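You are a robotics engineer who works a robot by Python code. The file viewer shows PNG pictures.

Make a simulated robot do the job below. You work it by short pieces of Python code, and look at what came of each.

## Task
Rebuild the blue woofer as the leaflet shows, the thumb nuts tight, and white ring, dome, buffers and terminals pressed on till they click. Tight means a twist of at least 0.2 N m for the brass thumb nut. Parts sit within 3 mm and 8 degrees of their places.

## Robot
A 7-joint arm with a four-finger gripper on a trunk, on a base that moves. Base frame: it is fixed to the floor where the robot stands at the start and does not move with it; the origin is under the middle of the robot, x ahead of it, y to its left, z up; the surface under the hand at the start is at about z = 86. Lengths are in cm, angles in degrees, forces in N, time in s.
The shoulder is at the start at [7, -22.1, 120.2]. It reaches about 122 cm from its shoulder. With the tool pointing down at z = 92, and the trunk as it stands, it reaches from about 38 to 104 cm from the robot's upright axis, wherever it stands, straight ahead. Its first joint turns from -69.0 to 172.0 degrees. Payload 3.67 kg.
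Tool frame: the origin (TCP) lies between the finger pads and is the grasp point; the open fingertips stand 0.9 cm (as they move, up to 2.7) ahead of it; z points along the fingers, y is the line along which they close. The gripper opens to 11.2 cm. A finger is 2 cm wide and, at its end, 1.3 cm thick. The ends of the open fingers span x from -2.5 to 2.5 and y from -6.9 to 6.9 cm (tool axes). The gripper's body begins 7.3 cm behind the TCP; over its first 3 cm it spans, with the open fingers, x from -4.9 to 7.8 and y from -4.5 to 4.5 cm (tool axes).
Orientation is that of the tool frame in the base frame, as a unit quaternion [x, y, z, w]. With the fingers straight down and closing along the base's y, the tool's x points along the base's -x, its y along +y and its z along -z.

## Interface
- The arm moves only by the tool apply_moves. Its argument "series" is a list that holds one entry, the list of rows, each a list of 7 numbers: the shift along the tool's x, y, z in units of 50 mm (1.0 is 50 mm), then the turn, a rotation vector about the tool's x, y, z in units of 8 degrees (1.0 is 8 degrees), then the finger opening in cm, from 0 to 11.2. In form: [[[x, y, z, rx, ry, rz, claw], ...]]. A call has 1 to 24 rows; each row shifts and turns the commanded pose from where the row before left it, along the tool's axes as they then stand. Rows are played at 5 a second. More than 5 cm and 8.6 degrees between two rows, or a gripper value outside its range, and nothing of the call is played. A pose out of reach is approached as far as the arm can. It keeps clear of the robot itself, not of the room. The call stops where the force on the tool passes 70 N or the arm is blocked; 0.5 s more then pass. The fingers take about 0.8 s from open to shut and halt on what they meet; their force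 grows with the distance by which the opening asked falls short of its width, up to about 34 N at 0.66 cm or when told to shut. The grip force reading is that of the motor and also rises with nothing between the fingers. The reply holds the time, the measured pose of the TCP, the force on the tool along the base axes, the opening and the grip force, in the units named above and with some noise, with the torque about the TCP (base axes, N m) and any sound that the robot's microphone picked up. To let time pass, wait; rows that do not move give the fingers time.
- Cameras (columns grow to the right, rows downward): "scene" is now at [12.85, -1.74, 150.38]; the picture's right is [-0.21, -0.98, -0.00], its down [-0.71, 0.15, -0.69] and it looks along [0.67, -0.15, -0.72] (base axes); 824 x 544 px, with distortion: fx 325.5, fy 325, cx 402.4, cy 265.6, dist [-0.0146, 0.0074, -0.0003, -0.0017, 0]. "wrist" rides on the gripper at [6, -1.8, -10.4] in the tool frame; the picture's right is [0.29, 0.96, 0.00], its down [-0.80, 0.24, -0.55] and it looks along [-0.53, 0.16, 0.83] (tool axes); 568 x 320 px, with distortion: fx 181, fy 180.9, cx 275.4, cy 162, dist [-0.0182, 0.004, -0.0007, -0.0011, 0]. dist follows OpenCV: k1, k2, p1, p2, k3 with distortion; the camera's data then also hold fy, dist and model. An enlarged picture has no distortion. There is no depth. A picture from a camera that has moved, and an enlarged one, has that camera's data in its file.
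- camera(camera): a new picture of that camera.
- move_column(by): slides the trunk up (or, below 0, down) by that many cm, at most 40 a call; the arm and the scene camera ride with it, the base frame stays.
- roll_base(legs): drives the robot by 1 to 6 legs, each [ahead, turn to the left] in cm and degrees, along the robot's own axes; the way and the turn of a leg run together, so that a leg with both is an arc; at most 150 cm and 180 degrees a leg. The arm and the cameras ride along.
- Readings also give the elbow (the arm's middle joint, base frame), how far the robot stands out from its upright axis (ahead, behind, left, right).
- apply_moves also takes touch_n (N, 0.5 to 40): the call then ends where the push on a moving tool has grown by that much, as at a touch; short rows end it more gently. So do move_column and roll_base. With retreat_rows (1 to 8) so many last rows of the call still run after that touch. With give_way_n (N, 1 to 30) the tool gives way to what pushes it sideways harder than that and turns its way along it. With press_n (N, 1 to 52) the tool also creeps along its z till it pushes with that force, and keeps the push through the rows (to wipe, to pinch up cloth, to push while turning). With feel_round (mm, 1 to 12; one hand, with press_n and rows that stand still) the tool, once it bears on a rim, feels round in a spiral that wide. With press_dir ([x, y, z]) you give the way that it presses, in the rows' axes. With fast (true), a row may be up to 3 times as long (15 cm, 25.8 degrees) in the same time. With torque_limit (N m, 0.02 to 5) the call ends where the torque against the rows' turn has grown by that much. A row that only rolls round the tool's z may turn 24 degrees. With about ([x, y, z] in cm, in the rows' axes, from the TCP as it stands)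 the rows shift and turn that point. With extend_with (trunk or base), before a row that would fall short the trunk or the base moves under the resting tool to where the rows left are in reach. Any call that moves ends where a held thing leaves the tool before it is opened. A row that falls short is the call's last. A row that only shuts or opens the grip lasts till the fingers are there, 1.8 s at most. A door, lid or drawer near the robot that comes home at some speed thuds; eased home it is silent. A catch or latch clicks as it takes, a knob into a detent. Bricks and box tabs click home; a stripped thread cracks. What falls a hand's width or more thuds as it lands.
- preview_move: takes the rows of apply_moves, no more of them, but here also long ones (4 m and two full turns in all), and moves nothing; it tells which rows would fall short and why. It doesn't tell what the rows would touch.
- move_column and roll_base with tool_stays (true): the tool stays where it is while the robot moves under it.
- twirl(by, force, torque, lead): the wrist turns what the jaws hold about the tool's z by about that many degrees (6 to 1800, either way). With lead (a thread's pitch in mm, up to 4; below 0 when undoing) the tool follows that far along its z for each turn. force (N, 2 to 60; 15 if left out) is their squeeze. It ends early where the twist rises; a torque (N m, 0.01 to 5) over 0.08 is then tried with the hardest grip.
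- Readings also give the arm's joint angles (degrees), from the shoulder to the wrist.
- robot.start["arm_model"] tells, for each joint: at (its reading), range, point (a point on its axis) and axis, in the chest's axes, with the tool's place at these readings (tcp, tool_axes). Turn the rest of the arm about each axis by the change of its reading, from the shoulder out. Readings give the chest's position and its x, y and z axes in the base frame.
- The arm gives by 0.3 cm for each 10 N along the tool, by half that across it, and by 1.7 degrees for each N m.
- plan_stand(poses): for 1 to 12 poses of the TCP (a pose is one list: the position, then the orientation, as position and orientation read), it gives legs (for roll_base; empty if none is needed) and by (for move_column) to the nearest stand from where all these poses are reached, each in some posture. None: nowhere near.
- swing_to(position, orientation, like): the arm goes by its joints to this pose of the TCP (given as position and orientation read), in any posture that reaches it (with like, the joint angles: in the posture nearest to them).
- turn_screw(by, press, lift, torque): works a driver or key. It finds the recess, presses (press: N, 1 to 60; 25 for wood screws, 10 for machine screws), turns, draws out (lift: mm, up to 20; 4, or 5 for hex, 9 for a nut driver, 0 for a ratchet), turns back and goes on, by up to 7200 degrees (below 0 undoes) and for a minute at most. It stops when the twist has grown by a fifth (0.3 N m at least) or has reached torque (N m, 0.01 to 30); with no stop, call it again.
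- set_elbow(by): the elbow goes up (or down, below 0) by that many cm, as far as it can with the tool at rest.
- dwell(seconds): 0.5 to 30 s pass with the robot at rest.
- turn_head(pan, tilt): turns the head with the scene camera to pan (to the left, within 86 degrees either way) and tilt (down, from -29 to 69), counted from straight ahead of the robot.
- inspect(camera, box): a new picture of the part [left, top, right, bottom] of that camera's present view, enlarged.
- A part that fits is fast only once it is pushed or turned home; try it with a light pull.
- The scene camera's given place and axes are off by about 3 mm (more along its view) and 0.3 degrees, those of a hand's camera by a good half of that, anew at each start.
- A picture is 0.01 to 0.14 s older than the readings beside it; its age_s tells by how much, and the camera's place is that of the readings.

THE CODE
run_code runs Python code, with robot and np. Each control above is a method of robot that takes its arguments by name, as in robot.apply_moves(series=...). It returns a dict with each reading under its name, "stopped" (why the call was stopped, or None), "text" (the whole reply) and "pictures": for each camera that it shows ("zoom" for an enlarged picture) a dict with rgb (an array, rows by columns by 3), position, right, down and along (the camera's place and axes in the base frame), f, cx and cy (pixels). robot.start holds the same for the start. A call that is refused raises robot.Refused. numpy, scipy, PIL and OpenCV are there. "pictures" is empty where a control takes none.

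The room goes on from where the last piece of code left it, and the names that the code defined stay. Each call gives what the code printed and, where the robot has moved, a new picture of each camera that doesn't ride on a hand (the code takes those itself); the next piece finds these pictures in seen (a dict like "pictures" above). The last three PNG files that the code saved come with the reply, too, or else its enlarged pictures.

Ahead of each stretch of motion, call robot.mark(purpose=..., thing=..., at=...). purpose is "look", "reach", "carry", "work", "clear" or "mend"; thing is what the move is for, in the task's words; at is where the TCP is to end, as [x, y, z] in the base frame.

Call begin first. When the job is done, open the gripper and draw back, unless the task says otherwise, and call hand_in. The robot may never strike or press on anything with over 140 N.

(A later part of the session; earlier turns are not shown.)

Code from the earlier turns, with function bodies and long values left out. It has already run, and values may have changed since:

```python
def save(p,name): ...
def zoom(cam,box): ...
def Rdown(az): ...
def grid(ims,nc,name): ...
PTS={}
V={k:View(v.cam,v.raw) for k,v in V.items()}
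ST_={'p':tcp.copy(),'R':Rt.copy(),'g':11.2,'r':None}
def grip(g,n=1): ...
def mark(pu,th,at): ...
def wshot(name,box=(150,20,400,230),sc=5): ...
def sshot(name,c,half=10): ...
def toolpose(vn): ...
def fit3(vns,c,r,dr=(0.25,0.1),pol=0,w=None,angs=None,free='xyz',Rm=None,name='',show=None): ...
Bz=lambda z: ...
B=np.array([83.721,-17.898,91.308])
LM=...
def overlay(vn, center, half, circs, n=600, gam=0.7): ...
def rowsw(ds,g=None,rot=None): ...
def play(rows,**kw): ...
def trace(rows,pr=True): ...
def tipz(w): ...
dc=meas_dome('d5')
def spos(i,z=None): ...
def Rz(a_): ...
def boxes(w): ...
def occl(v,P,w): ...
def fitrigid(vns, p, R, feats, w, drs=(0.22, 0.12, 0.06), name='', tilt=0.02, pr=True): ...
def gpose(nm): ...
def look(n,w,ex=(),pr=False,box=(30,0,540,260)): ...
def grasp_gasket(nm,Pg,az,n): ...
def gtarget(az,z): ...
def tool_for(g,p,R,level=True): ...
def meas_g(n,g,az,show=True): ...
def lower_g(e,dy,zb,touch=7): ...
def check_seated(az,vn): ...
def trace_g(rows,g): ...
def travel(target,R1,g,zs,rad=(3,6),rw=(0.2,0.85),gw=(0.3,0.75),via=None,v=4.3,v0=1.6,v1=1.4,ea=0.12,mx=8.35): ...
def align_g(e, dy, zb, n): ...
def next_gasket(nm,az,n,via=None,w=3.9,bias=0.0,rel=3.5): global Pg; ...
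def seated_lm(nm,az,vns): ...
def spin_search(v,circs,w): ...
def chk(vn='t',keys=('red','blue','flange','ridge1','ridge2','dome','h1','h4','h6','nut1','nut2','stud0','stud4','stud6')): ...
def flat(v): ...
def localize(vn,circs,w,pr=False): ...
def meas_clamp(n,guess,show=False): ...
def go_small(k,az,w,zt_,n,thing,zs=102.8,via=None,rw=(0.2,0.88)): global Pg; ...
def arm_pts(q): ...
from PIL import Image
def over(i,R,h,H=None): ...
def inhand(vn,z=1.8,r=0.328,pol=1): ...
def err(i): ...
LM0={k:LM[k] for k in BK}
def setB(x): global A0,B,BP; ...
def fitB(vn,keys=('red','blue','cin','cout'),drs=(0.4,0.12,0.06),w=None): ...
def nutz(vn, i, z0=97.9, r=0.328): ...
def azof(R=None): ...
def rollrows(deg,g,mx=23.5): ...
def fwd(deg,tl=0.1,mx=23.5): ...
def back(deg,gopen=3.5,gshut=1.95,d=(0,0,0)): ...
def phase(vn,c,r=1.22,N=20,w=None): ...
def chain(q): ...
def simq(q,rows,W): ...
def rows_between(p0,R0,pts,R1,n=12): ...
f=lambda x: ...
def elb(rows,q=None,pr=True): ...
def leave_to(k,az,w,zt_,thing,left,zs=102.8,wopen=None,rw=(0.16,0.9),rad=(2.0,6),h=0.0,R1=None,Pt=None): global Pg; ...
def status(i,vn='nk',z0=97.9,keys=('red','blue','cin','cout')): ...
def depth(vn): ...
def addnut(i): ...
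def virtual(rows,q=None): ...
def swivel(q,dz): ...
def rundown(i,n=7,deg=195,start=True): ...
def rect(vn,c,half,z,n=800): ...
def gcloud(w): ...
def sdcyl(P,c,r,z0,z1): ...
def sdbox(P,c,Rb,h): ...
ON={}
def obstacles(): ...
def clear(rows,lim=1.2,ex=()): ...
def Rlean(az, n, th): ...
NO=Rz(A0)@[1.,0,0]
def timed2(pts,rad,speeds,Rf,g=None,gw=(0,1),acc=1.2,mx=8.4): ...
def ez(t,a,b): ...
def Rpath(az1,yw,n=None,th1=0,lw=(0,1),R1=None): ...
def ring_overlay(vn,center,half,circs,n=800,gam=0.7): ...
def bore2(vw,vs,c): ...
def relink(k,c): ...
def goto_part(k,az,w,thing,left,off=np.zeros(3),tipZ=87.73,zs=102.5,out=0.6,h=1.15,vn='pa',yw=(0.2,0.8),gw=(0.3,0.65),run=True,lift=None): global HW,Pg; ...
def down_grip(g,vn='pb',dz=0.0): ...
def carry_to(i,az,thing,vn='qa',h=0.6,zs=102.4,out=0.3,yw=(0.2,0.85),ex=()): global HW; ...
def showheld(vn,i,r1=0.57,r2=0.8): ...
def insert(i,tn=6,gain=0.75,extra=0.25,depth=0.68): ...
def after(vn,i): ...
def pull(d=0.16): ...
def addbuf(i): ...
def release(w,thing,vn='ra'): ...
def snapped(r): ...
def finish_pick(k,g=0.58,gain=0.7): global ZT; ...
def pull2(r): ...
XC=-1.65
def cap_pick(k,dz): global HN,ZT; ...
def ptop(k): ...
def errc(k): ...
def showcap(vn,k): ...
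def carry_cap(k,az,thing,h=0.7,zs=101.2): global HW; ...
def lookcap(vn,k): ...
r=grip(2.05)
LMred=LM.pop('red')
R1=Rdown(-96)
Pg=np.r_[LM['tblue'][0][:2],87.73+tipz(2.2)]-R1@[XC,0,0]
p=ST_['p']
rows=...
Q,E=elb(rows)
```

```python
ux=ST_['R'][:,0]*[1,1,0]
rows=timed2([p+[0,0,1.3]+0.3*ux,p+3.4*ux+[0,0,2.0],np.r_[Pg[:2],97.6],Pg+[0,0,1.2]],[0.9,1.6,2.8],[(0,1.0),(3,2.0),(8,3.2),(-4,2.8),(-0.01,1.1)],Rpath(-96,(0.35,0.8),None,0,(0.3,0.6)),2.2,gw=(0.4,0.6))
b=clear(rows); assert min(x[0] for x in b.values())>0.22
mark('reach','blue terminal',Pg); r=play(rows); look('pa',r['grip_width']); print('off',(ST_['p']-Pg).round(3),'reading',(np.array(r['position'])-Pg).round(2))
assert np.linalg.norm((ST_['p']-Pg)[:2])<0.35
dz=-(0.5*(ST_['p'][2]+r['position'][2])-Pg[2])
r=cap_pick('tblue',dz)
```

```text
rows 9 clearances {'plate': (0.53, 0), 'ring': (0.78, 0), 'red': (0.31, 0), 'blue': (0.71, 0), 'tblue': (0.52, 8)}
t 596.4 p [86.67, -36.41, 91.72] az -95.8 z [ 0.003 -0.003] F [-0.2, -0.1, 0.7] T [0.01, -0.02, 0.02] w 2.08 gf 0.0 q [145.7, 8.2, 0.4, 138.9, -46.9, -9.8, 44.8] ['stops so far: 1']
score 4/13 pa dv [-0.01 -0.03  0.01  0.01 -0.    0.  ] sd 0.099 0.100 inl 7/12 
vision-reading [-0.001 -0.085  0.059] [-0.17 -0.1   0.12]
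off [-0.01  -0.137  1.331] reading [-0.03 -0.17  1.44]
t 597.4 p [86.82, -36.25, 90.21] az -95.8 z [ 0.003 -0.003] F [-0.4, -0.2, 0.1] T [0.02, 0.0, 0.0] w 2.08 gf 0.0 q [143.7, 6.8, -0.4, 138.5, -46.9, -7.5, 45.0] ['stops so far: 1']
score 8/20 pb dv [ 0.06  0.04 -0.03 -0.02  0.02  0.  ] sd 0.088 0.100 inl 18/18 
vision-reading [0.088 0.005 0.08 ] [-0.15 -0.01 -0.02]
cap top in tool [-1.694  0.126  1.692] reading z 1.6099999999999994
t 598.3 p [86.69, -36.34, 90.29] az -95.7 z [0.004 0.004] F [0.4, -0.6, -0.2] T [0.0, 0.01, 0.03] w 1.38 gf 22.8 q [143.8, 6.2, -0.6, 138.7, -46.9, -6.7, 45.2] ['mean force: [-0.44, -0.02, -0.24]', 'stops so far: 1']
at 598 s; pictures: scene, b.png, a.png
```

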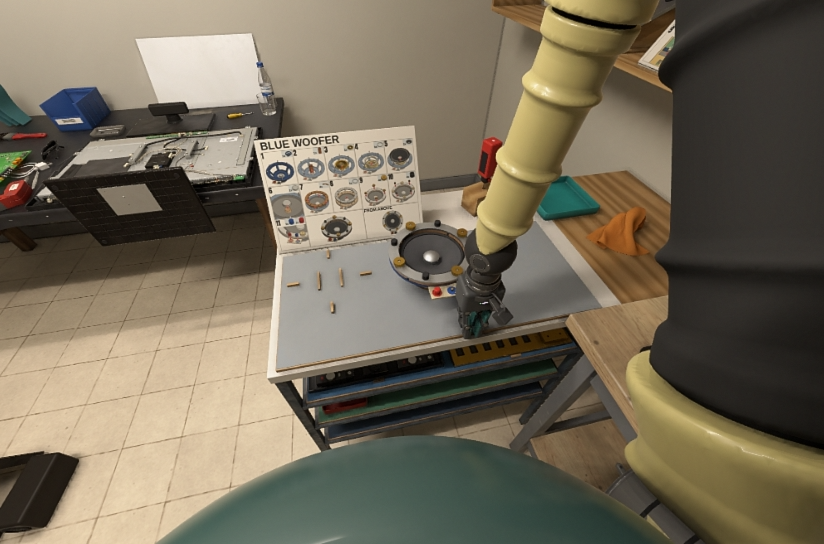

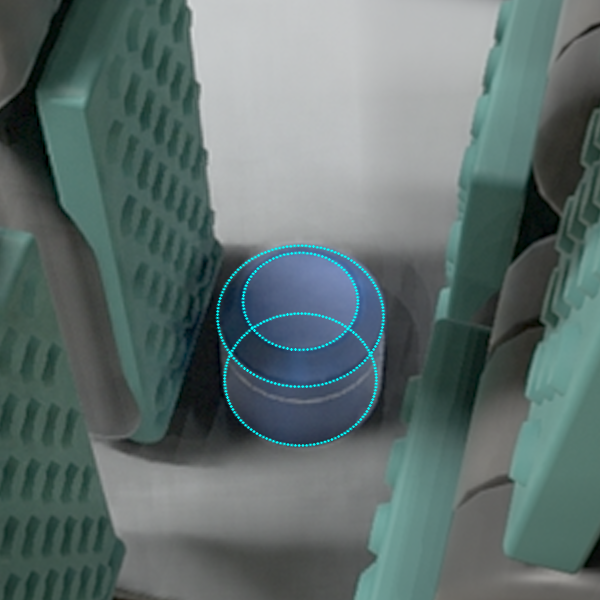

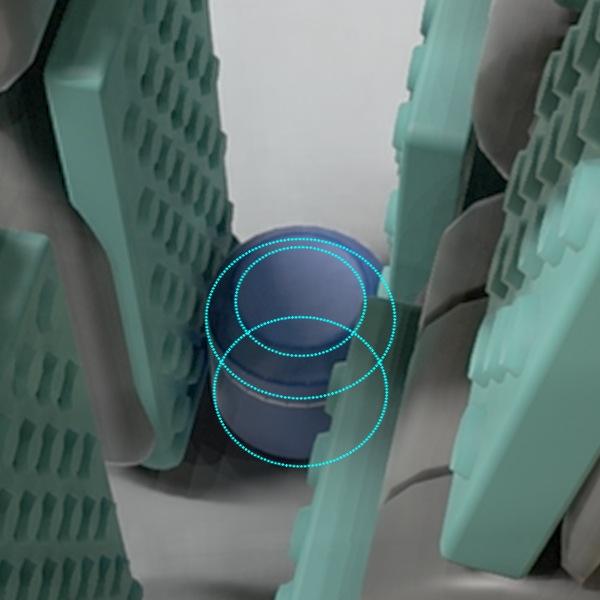

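```python
def capfit(vn,H):
    p_,R_=toolpose(vn); c=p_+R_@(np.array(H)-[0,0,1.3-0.22]); o=V[vn].pose()[0]; a0=np.degrees(np.arctan2(*(c-o)[1::-1]))
    out=[]
    for name,dz,r_,an in (('shoulder',0,0.7,a0+np.r_[np.arange(-45,46,3),np.arange(95,190,3)]),('top',0.22,0.475,a0+np.arange(-60,200,4))):
        cc,_,_=fit3([vn],c+[0,0,dz],r_,(0.1,0.05,0.04),0,None,an,'xyz',name=name); out.append((R_.T@(cc-p_)).round(3))
    print(vn,out)
for vn in ('qa','qb'): capfit(vn,[-1.53,0.01,2.83])
capfit('pc',[-1.62,0.01,2.78])
```

```text
shoulder [ 80.76  -29.146  96.753] r 0.700  n [63] inl 0.67
top [ 80.83  -29.754  97.945] r 0.475  n [65] inl 0.94
qa [array([-2.011,  0.183,  2.529]), array([-1.443, -0.041,  1.336])]
shoulder [ 80.948 -29.632  96.001] r 0.700  n [63] inl 0.95
top [ 80.928 -29.861  96.575] r 0.475  n [65] inl 0.97
qb [array([-1.574, -0.011,  1.759]), array([-1.35 , -0.052,  1.184])]
shoulder [ 87.155 -35.277  89.73 ] r 0.700  n [62] inl 0.92
top [ 87.084 -34.796  89.292] r 0.475  n [64] inl 0.81
pc [array([-0.905, -0.197,  0.577]), array([-1.374, -0.076,  1.017])]
at 598 s; pictures: none, as the robot has not moved
```

```python
HN=np.array([-1.62,0.0,2.77]); relink('cred',PTS['red']+[0,0,1.33])
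r=carry_cap('blue',-96,'blue terminal',h=0.75,zs=100.9); lookcap('qa','blue'); save(V['qa'].full,'w.png'); print(r['position'],ST_['p'])
```

```text
rows 8 clearances {'tray': (0.69, 0), 'ring': (0.73, 7), 'red': (0.98, 7), 'blue': (1.04, 7)}
elbow max x [ 97. -55. 165.] end [ 96. -52. 164.] q [153.  14.   8. 134. -41. -25.  42.] J2 min 7
J4 max 140
cap clearance 0.81
t 600.3 p [84.06, -31.55, 99.33] az -96.3 z [0.001 0.001] F [0.3, -0.2, 0.5] T [0.01, 0.0, 0.0] w 1.38 gf 22.1 q [152.7, 14.2, 8.5, 133.8, -40.8, -25.9, 42.2] ['stops so far: 1']
score 1/1 qa dv [-0.  0. -0. -0. -0. -0.] sd 0.099 0.100 inl 1/1 []
vision-reading [-0.061 -0.05   0.218] [-0.04 -0.04 -0.27]
err [-0.071 -0.036  1.001]
score 8/13 qa dv [ 0.04  0.03  0.15 -0.    0.02 -0.  ] sd 0.066 0.100 inl 11/12 [(1.1, 11, 0.0, 0.9)]
vision-reading [-0.066  0.095 -0.11 ] [-0.    0.01  0.01]
err [-0.138  0.058  0.891]
[84.06, -31.55, 99.33] [ 83.9886 -31.5426  99.3613]
at 600 s; pictures: scene, a.png, w.png
```

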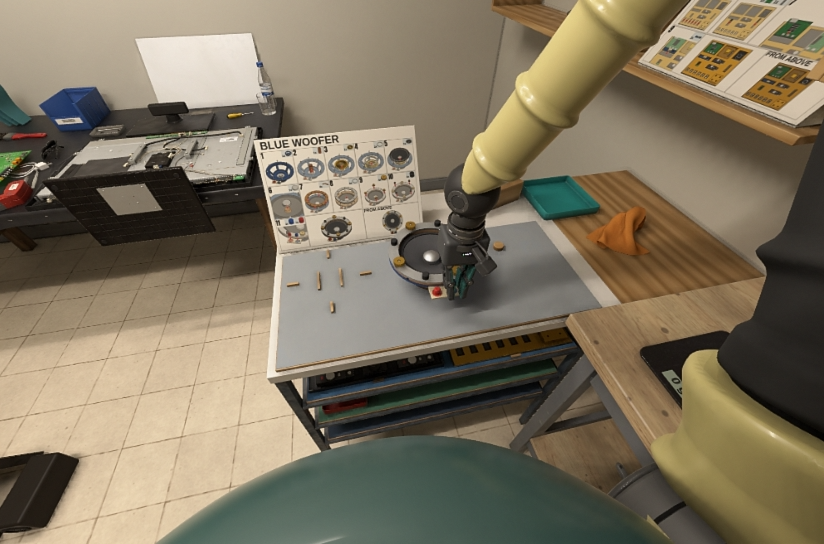

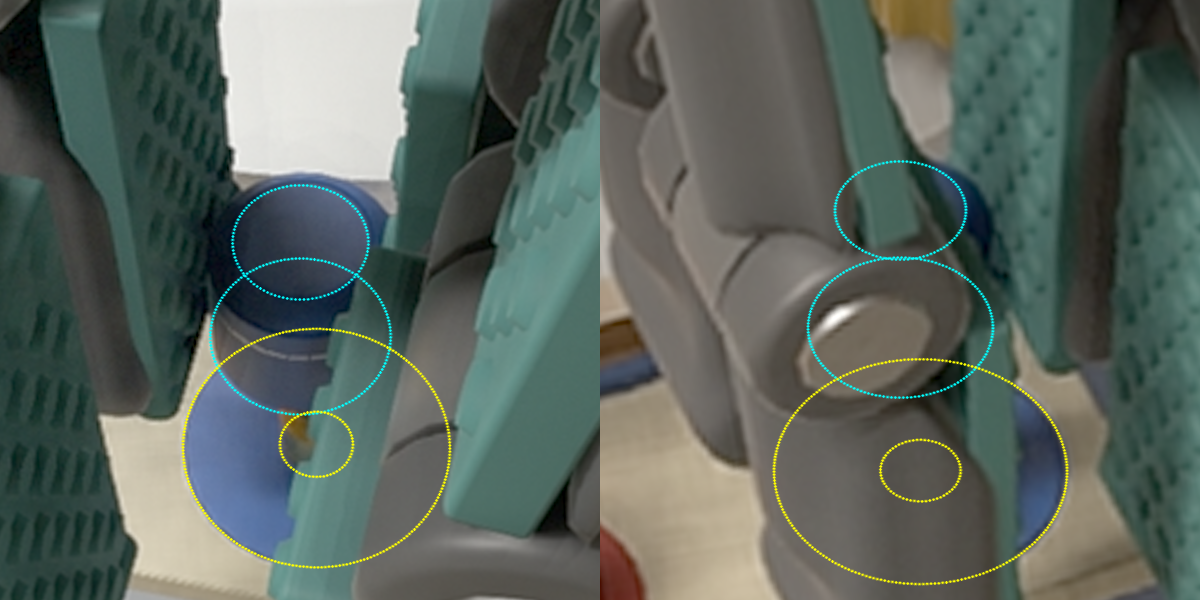

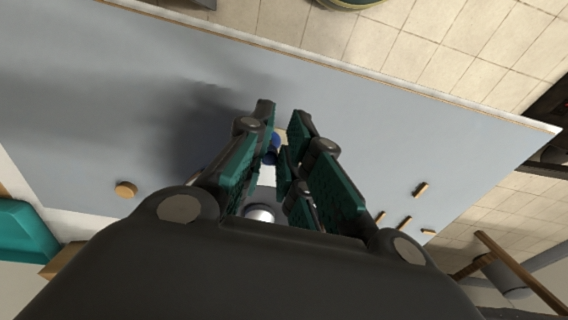

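```python
HN=np.array([-1.62,-0.025,2.77]); e=errc('blue'); print(e)
d=np.array([-0.7*e[0],-0.4*e[1],-0.6]); r=play(rowsw([d*0.55,d*0.45])); lookcap('qb','blue'); print(r['position'],ST_['p'])
```

```text
[-0.1129  0.0556  0.8909]
t 601.1 p [84.31, -31.57, 98.74] az -96.3 z [0.003 0.003] F [-0.8, 0.2, -0.3] T [0.01, -0.01, 0.0] w 1.38 gf 22.4 q [152.1, 13.8, 8.0, 133.9, -41.1, -24.8, 42.3] ['stops so far: 1']
score 6/8 qb dv [-0.04 -0.01  0.06  0.01 -0.01 -0.  ] sd 0.097 0.100 inl 7/7 [(1.1, 5, 0.003, 1.0)]
vision-reading [-0.001 -0.05  -0.065] [ 0.03 -0.02  0.06]
err [ 0.039 -0.014  0.222]
[84.31, -31.57, 98.74] [ 84.1391 -31.6168  98.6897]
at 601 s; pictures: scene, a.png
```

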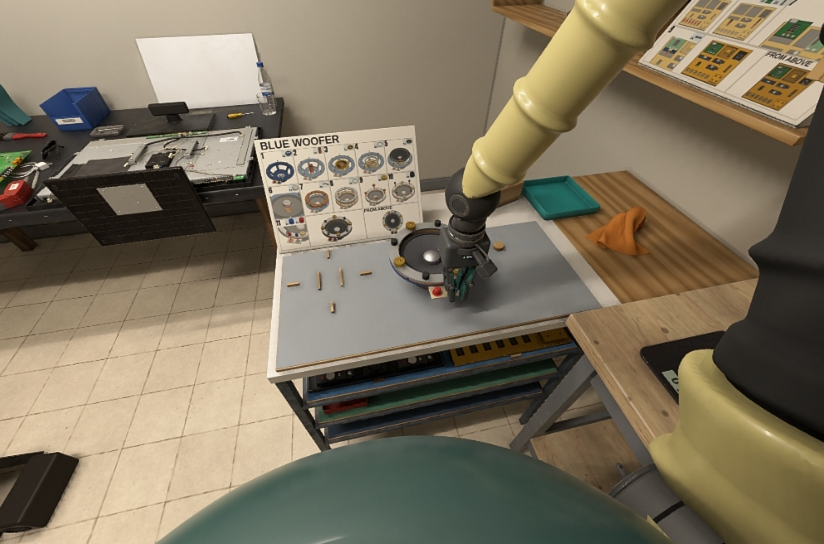

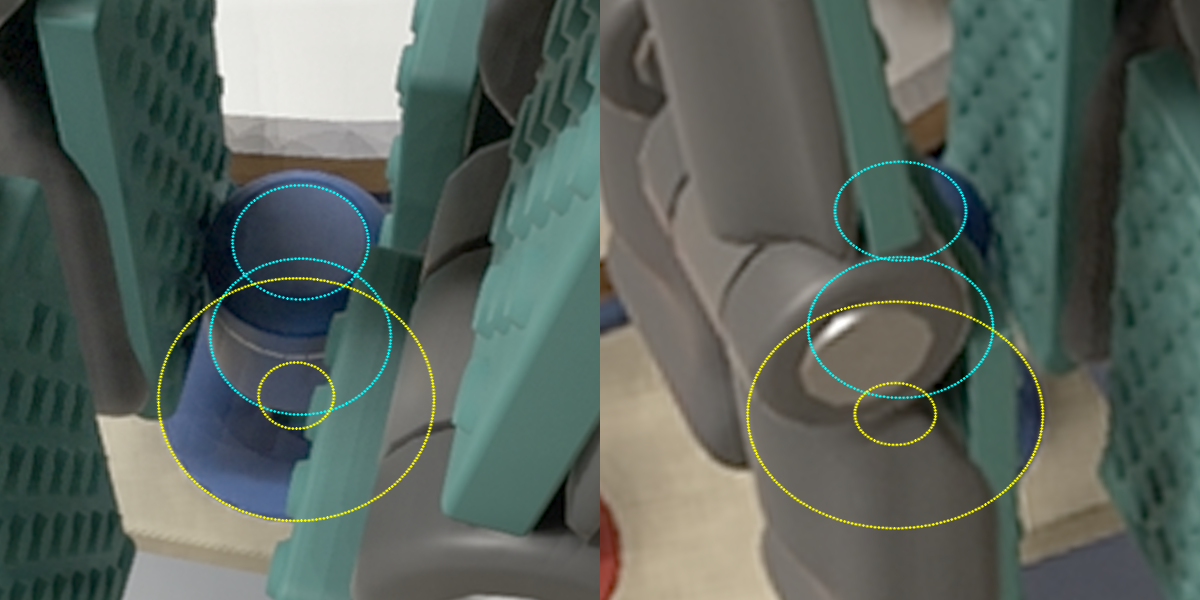

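```python
mark('work','blue terminal',ST_['p']-[0,0,0.97])
r=play(rowsw([[-0.015,0.0,-0.15]]+[[0,0,-0.15]]*8),touch_n=7.5)
lookcap('qb','blue'); print(r['position'],ST_['p'])
```

```text
t 603.7 p [84.22, -31.62, 97.79] az -96.3 z [0.003 0.003] F [-0.2, -0.8, 1.5] T [0.03, -0.03, 0.01] w 1.38 gf 22.6 q [151.1, 13.0, 7.6, 134.0, -41.3, -23.2, 42.5] ['heard: snap', 'stops so far: 1', "stopped in row 9: the force on the tool changed by as much as was asked; the commanded pose now lies on the row's line, as far along as the tool got"]
score 3/7 qb dv [-0.07  0.07  0.01 -0.02 -0.01 -0.  ] sd 0.100 0.100 inl 5/5 [(1.1, 5, 0.001, 1.0)]
vision-reading [-0.14   0.004 -0.079] [-0.11  0.2   0.06]
err [-0.028 -0.014 -0.758]
[84.22, -31.62, 97.79] [ 84.0802 -31.6155  97.7111]
at 604 s; pictures: scene, a.png
```

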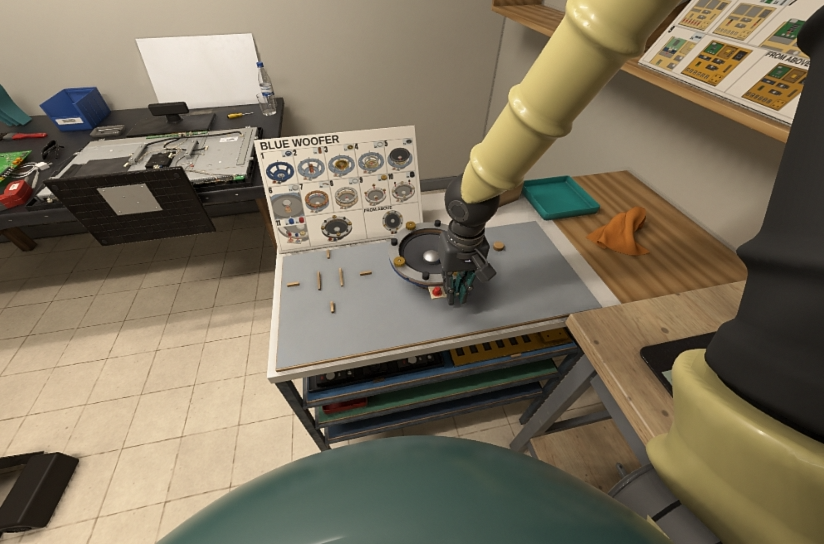

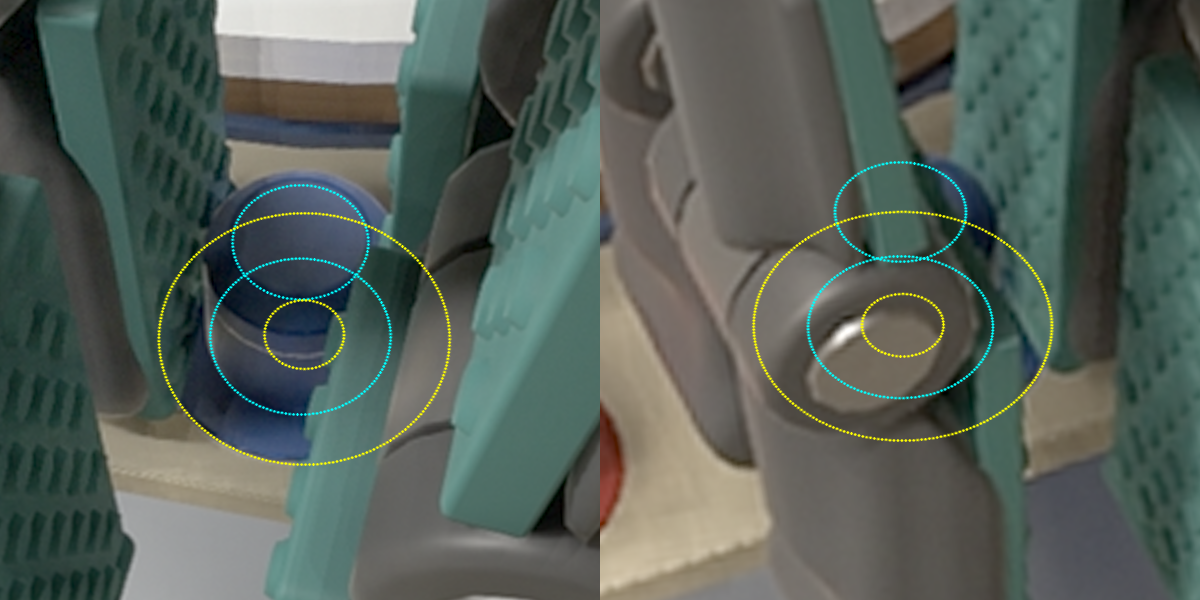

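```python
r=play(rowsw([[0,0,0.08],[0,0,0.06],[0,0,0],[0,0,0],[0,0,0]]))
if 'pop' not in r['text'] and r['mean force'][2]>-2.0: r=play(rowsw([[0,0,0.05],[0,0,0],[0,0,0],[0,0,0]]))
```

```text
t 604.7 p [84.23, -31.61, 97.8] az -96.3 z [0.001 0.001] F [-0.7, -0.2, -2.5] T [-0.02, 0.03, 0.0] w 1.38 gf 22.6 q [151.0, 13.1, 7.7, 133.9, -41.3, -23.5, 42.4] ['mean force: [-1.64, -0.07, -2.14]', 'stops so far: 1']
at 605 s; pictures: scene
```

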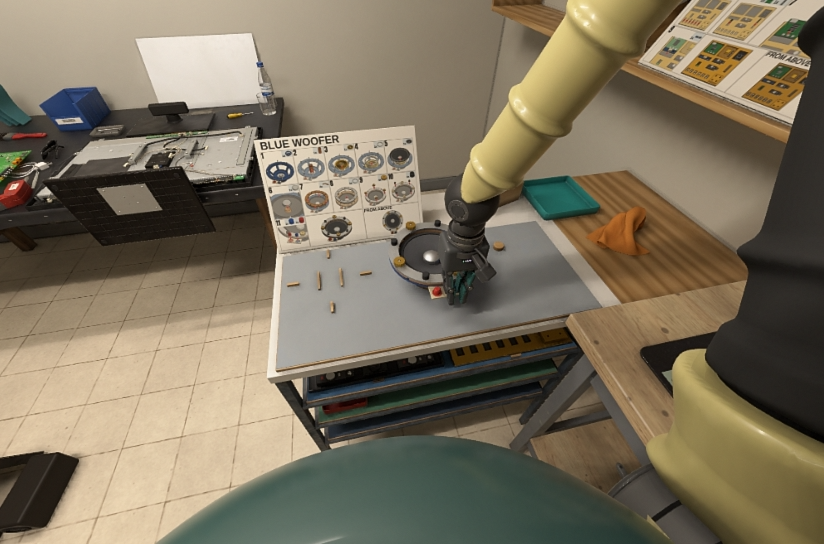

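```python
r=play(rowsw([[0,0,0.04],[0,0,0],[0,0,0],[0,0,0]]))
assert 'pop' not in r['text'] and r['mean force'][2]<-1.5
Pe=np.array([95.0,-31.0,111.0]); mark('clear','blue terminal',Pe); r=grip(2.0); ON['blue']=1; lookcap('ra','blue'); p=ST_['p']; HW=0
rows=timed2([p+[0,0,4.0]+0.4*NO,Pe],[2.0],[(0,1.0),(3,2.4),(7,3.4),(-0.01,2.0)],Rpath(-105,(0.4,0.9),None,0,(0.3,0.6)),11.2,gw=(0.55,1.0))
b=clear(rows); Q,E=elb(rows); assert min(x[0] for x in b.values())>0.2 and E[:,0].max()<112
r=play(rows); print(r['elbow'])
save(zoom('scene',[375,205,495,305]),'a.png'); save(zoom('scene',[285,205,345,248]),'b.png'); save(robot.camera(camera='wrist')['pictures']['wrist'],'w.png')
```

```text
t 605.6 p [84.23, -31.61, 97.8] az -96.3 z [0.001 0.001] F [-1.9, -1.0, -2.7] T [-0.03, 0.05, 0.01] w 1.38 gf 22.7 q [151.0, 13.1, 7.7, 133.9, -41.3, -23.5, 42.4] ['mean force: [-1.3, -0.53, -1.83]', 'stops so far: 1']
t 606.4 p [84.06, -31.68, 97.87] az -96.3 z [0.001 0.001] F [-0.1, 0.9, 1.1] T [0.01, 0.0, 0.02] w 2.02 gf 0.0 q [151.1, 13.2, 7.7, 133.9, -41.2, -23.6, 42.3] ['mean force: [-0.45, -0.03, -0.73]', 'stops so far: 1']
score 11/20 ra dv [ 0.03  0.13  0.07 -0.01  0.01 -0.  ] sd 0.032 0.100 inl 21/22 [(1.1, 18, 0.0, 0.9)]
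vision-reading [ 0.019  0.003 -0.025] [-0.02  0.04  0.06]
err [ 0.04  -0.028 -0.635]
rows 9 clearances {'plate': (0.6, 0), 'ring': (0.7, 0), 'red': (0.42, 0), 'blue': (0.29, 0)}
elbow max x [105. -65. 165.] end [105. -65. 165.] q [168.  25.   0. 129. -37. -44.  34.] J2 min 14
t 608.8 p [94.91, -31.19, 111.08] az -105.0 z [0.002 0.007] F [-0.1, 0.5, 0.1] T [0.01, -0.03, 0.04] w 11.21 gf 0.1 q [168.1, 24.8, 0.0, 128.9, -36.3, -43.9, 34.2] ['stops so far: 1']
[104.49, -65.55, 165.59]
at 609 s; pictures: scene, a.png, b.png, w.png
```

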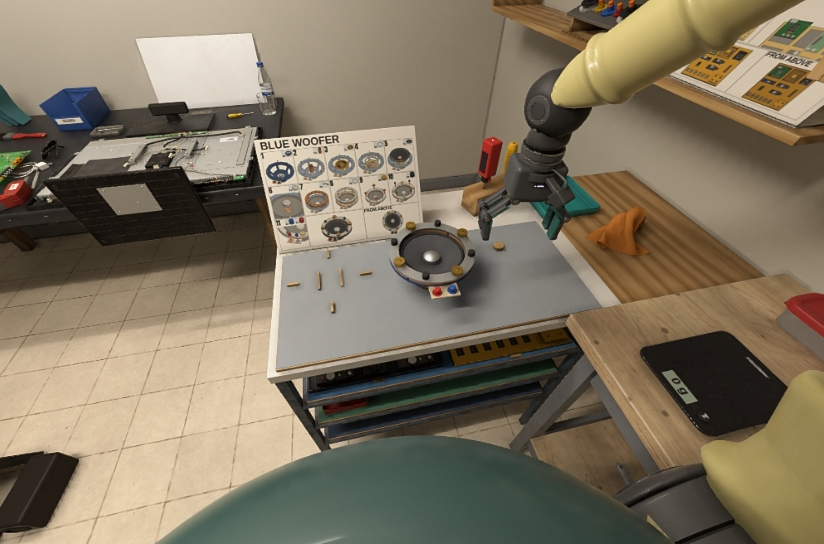

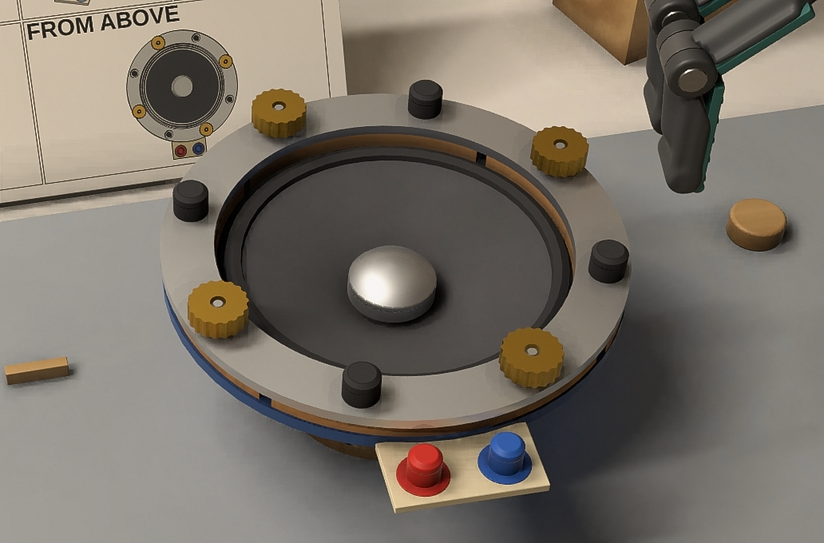

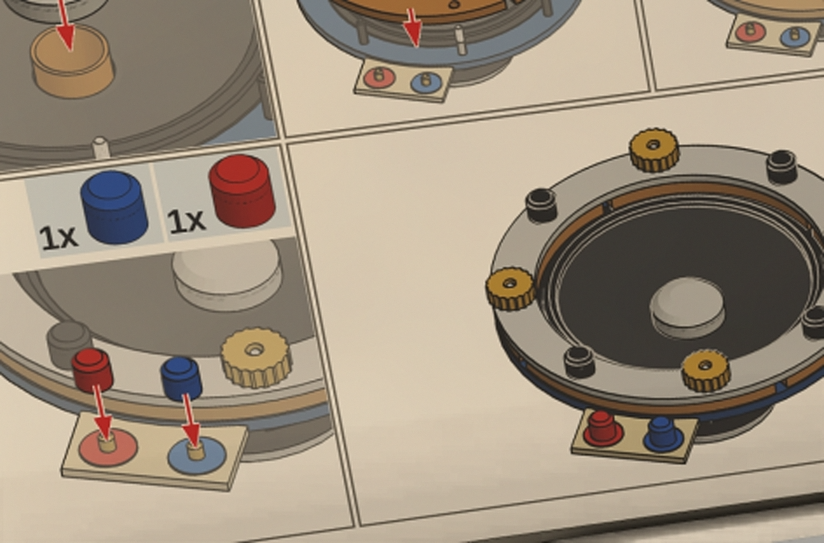

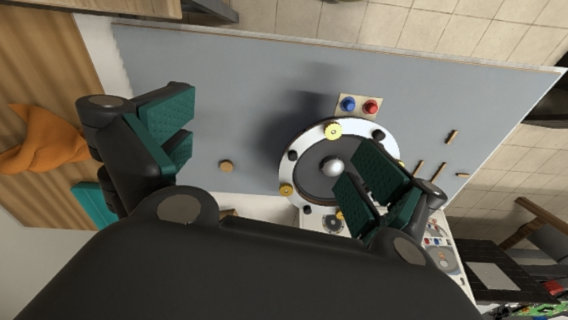

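```python
sshot('fs',Bz(96),15); LM['red']=LMred; fitB('fs',keys=('cin','cout','n0','n2','n4','n6'),drs=(0.12,0.08,0.05))
LM.pop('red'); LM.pop('blue',None); wshot('fw',(200,60,460,240),6); localize('fw',[LM[k] for k in ('cin','cout','n0','n2','b7','b1','b3')],11.2,pr=True)
def onaxis(vn,P,r,an=None):
    o=V[vn].pose()[0]; c,_,_=fit3([vn],P,r,(0.1,0.05),0,None,an,'xy',name='   '); d=c-o; t=((P-o)[:2]@d[:2])/(d[:2]@d[:2]); X=o+t*d; return round(X[2],2),round(float(np.linalg.norm((X-P)[:2])),2)
import io,contextlib; res={}
with contextlib.redirect_stdout(io.StringIO()):
    for i in range(8): res[i]=onaxis('fs',spos(i,97.69),0.328 if i%2==0 else 0.57)
    for k in ('red','blue'): res[k]=onaxis('fs',PTS[k]+[0,0,1.31],0.48)
print(res)
print('dome before',dc.round(2)); f=fit3(['fs','fw'],np.r_[B[:2],dc[2]],1.966,dr=(0.25,0.1,0.06),w=11.2,name='dome now'); print(f[0]-B)
ims=[overlay('fs',spos(i,97.1),1.8,[(spos(i,97.69),0.328 if i%2==0 else 0.57)],300,0.6) for i in range(8)]+[overlay('fs',PTS[k]+[0,0,0.6],1.6,[(PTS[k]+[0,0,1.31],0.48),(PTS[k],1.097)],300,0.6) for k in ('red','blue')]+[overlay(v_,f[0],3,[(f[0],1.966)],300,0.6) for v_ in ('fs','fw')]
grid(ims,4,'g.png'); Image.fromarray(overlay('fw',Bz(96)+[0,-1,0],12,[],900,0.7)).save('a.png')
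```

```text
basket [-0.019 -0.015 -1.504] inl 343/401
score 88/168 fw dv [ 0.09 -0.11  0.05 -0.17 -0.21 -0.01] sd 0.024 0.045 inl 198/212 [(7.98, 64, -0.004, 1.0), (10.39, 61, 0.003, 1.0), (0.33, 24, -0.007, 1.0), (0.33, 24, -0.021, 0.7), (0.57, 15, -0.013, 0.9), (0.57, 24, 0.0, 0.8)]
{0: (np.float64(97.69), 0.0), 1: (np.float64(97.75), 0.01), 2: (np.float64(97.68), 0.0), 3: (np.float64(97.76), 0.02), 4: (np.float64(97.69), 0.01), 5: (np.float64(97.76), 0.0), 6: (np.float64(97.69), 0.0), 7: (np.float64(97.77), 0.03), 'red': (np.float64(96.3), 0.01), 'blue': (np.float64(96.3), 0.02)}
dome before [ 83.67 -17.88  94.21]
dome now [ 83.745 -17.885  94.127] r 1.966  n [90, 70] inl 0.61
[0.0431 0.0288 2.8186]
at 609 s; pictures: g.png, a.png
```

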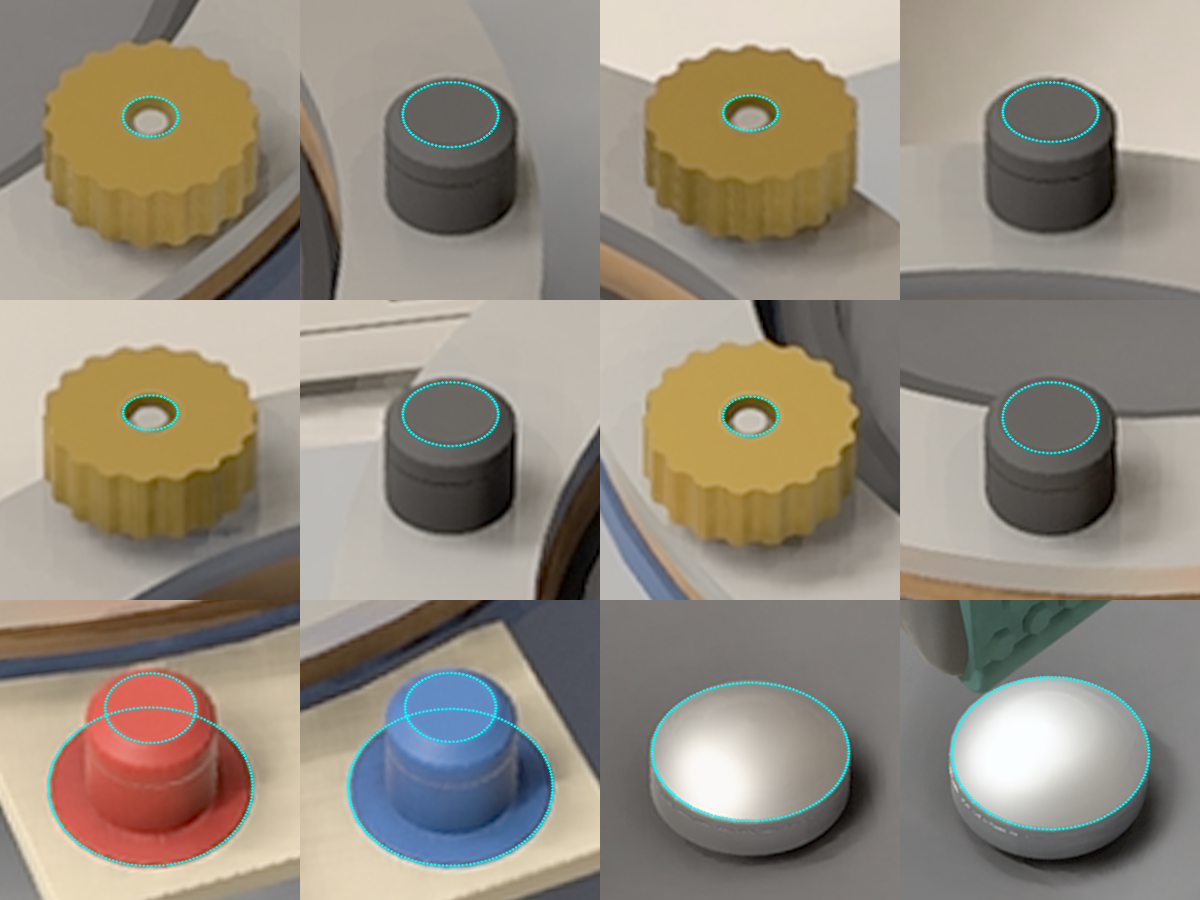

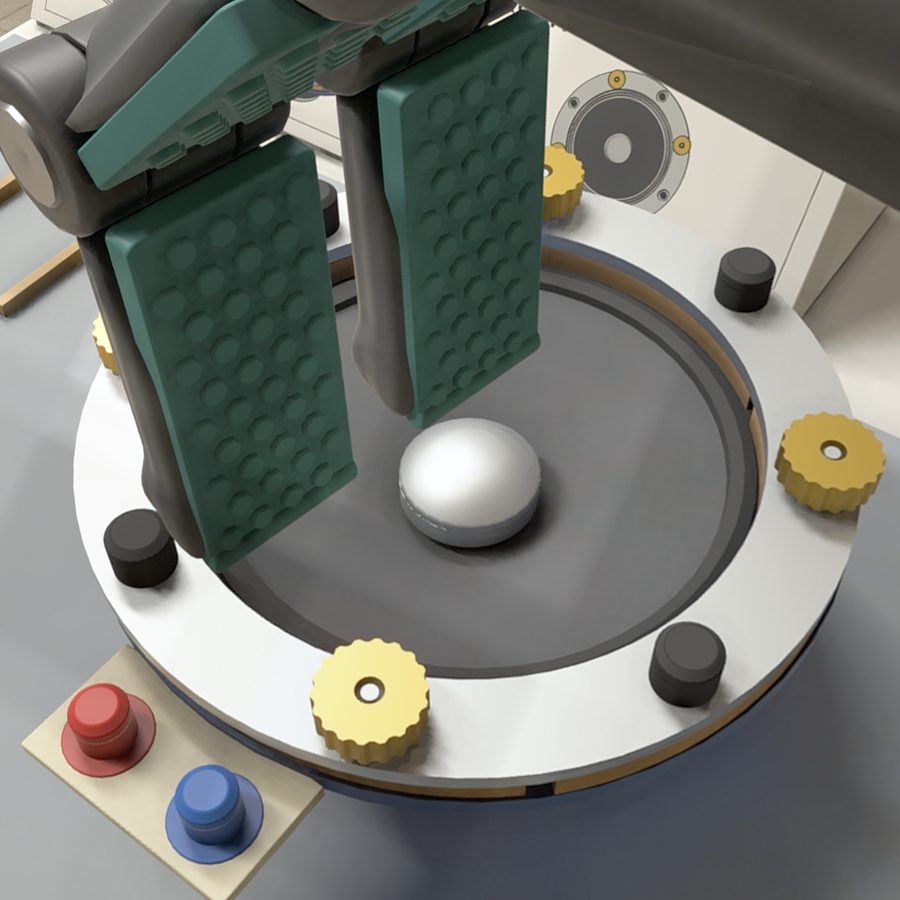

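Request:
hand_in()

```text
Handed in.
```

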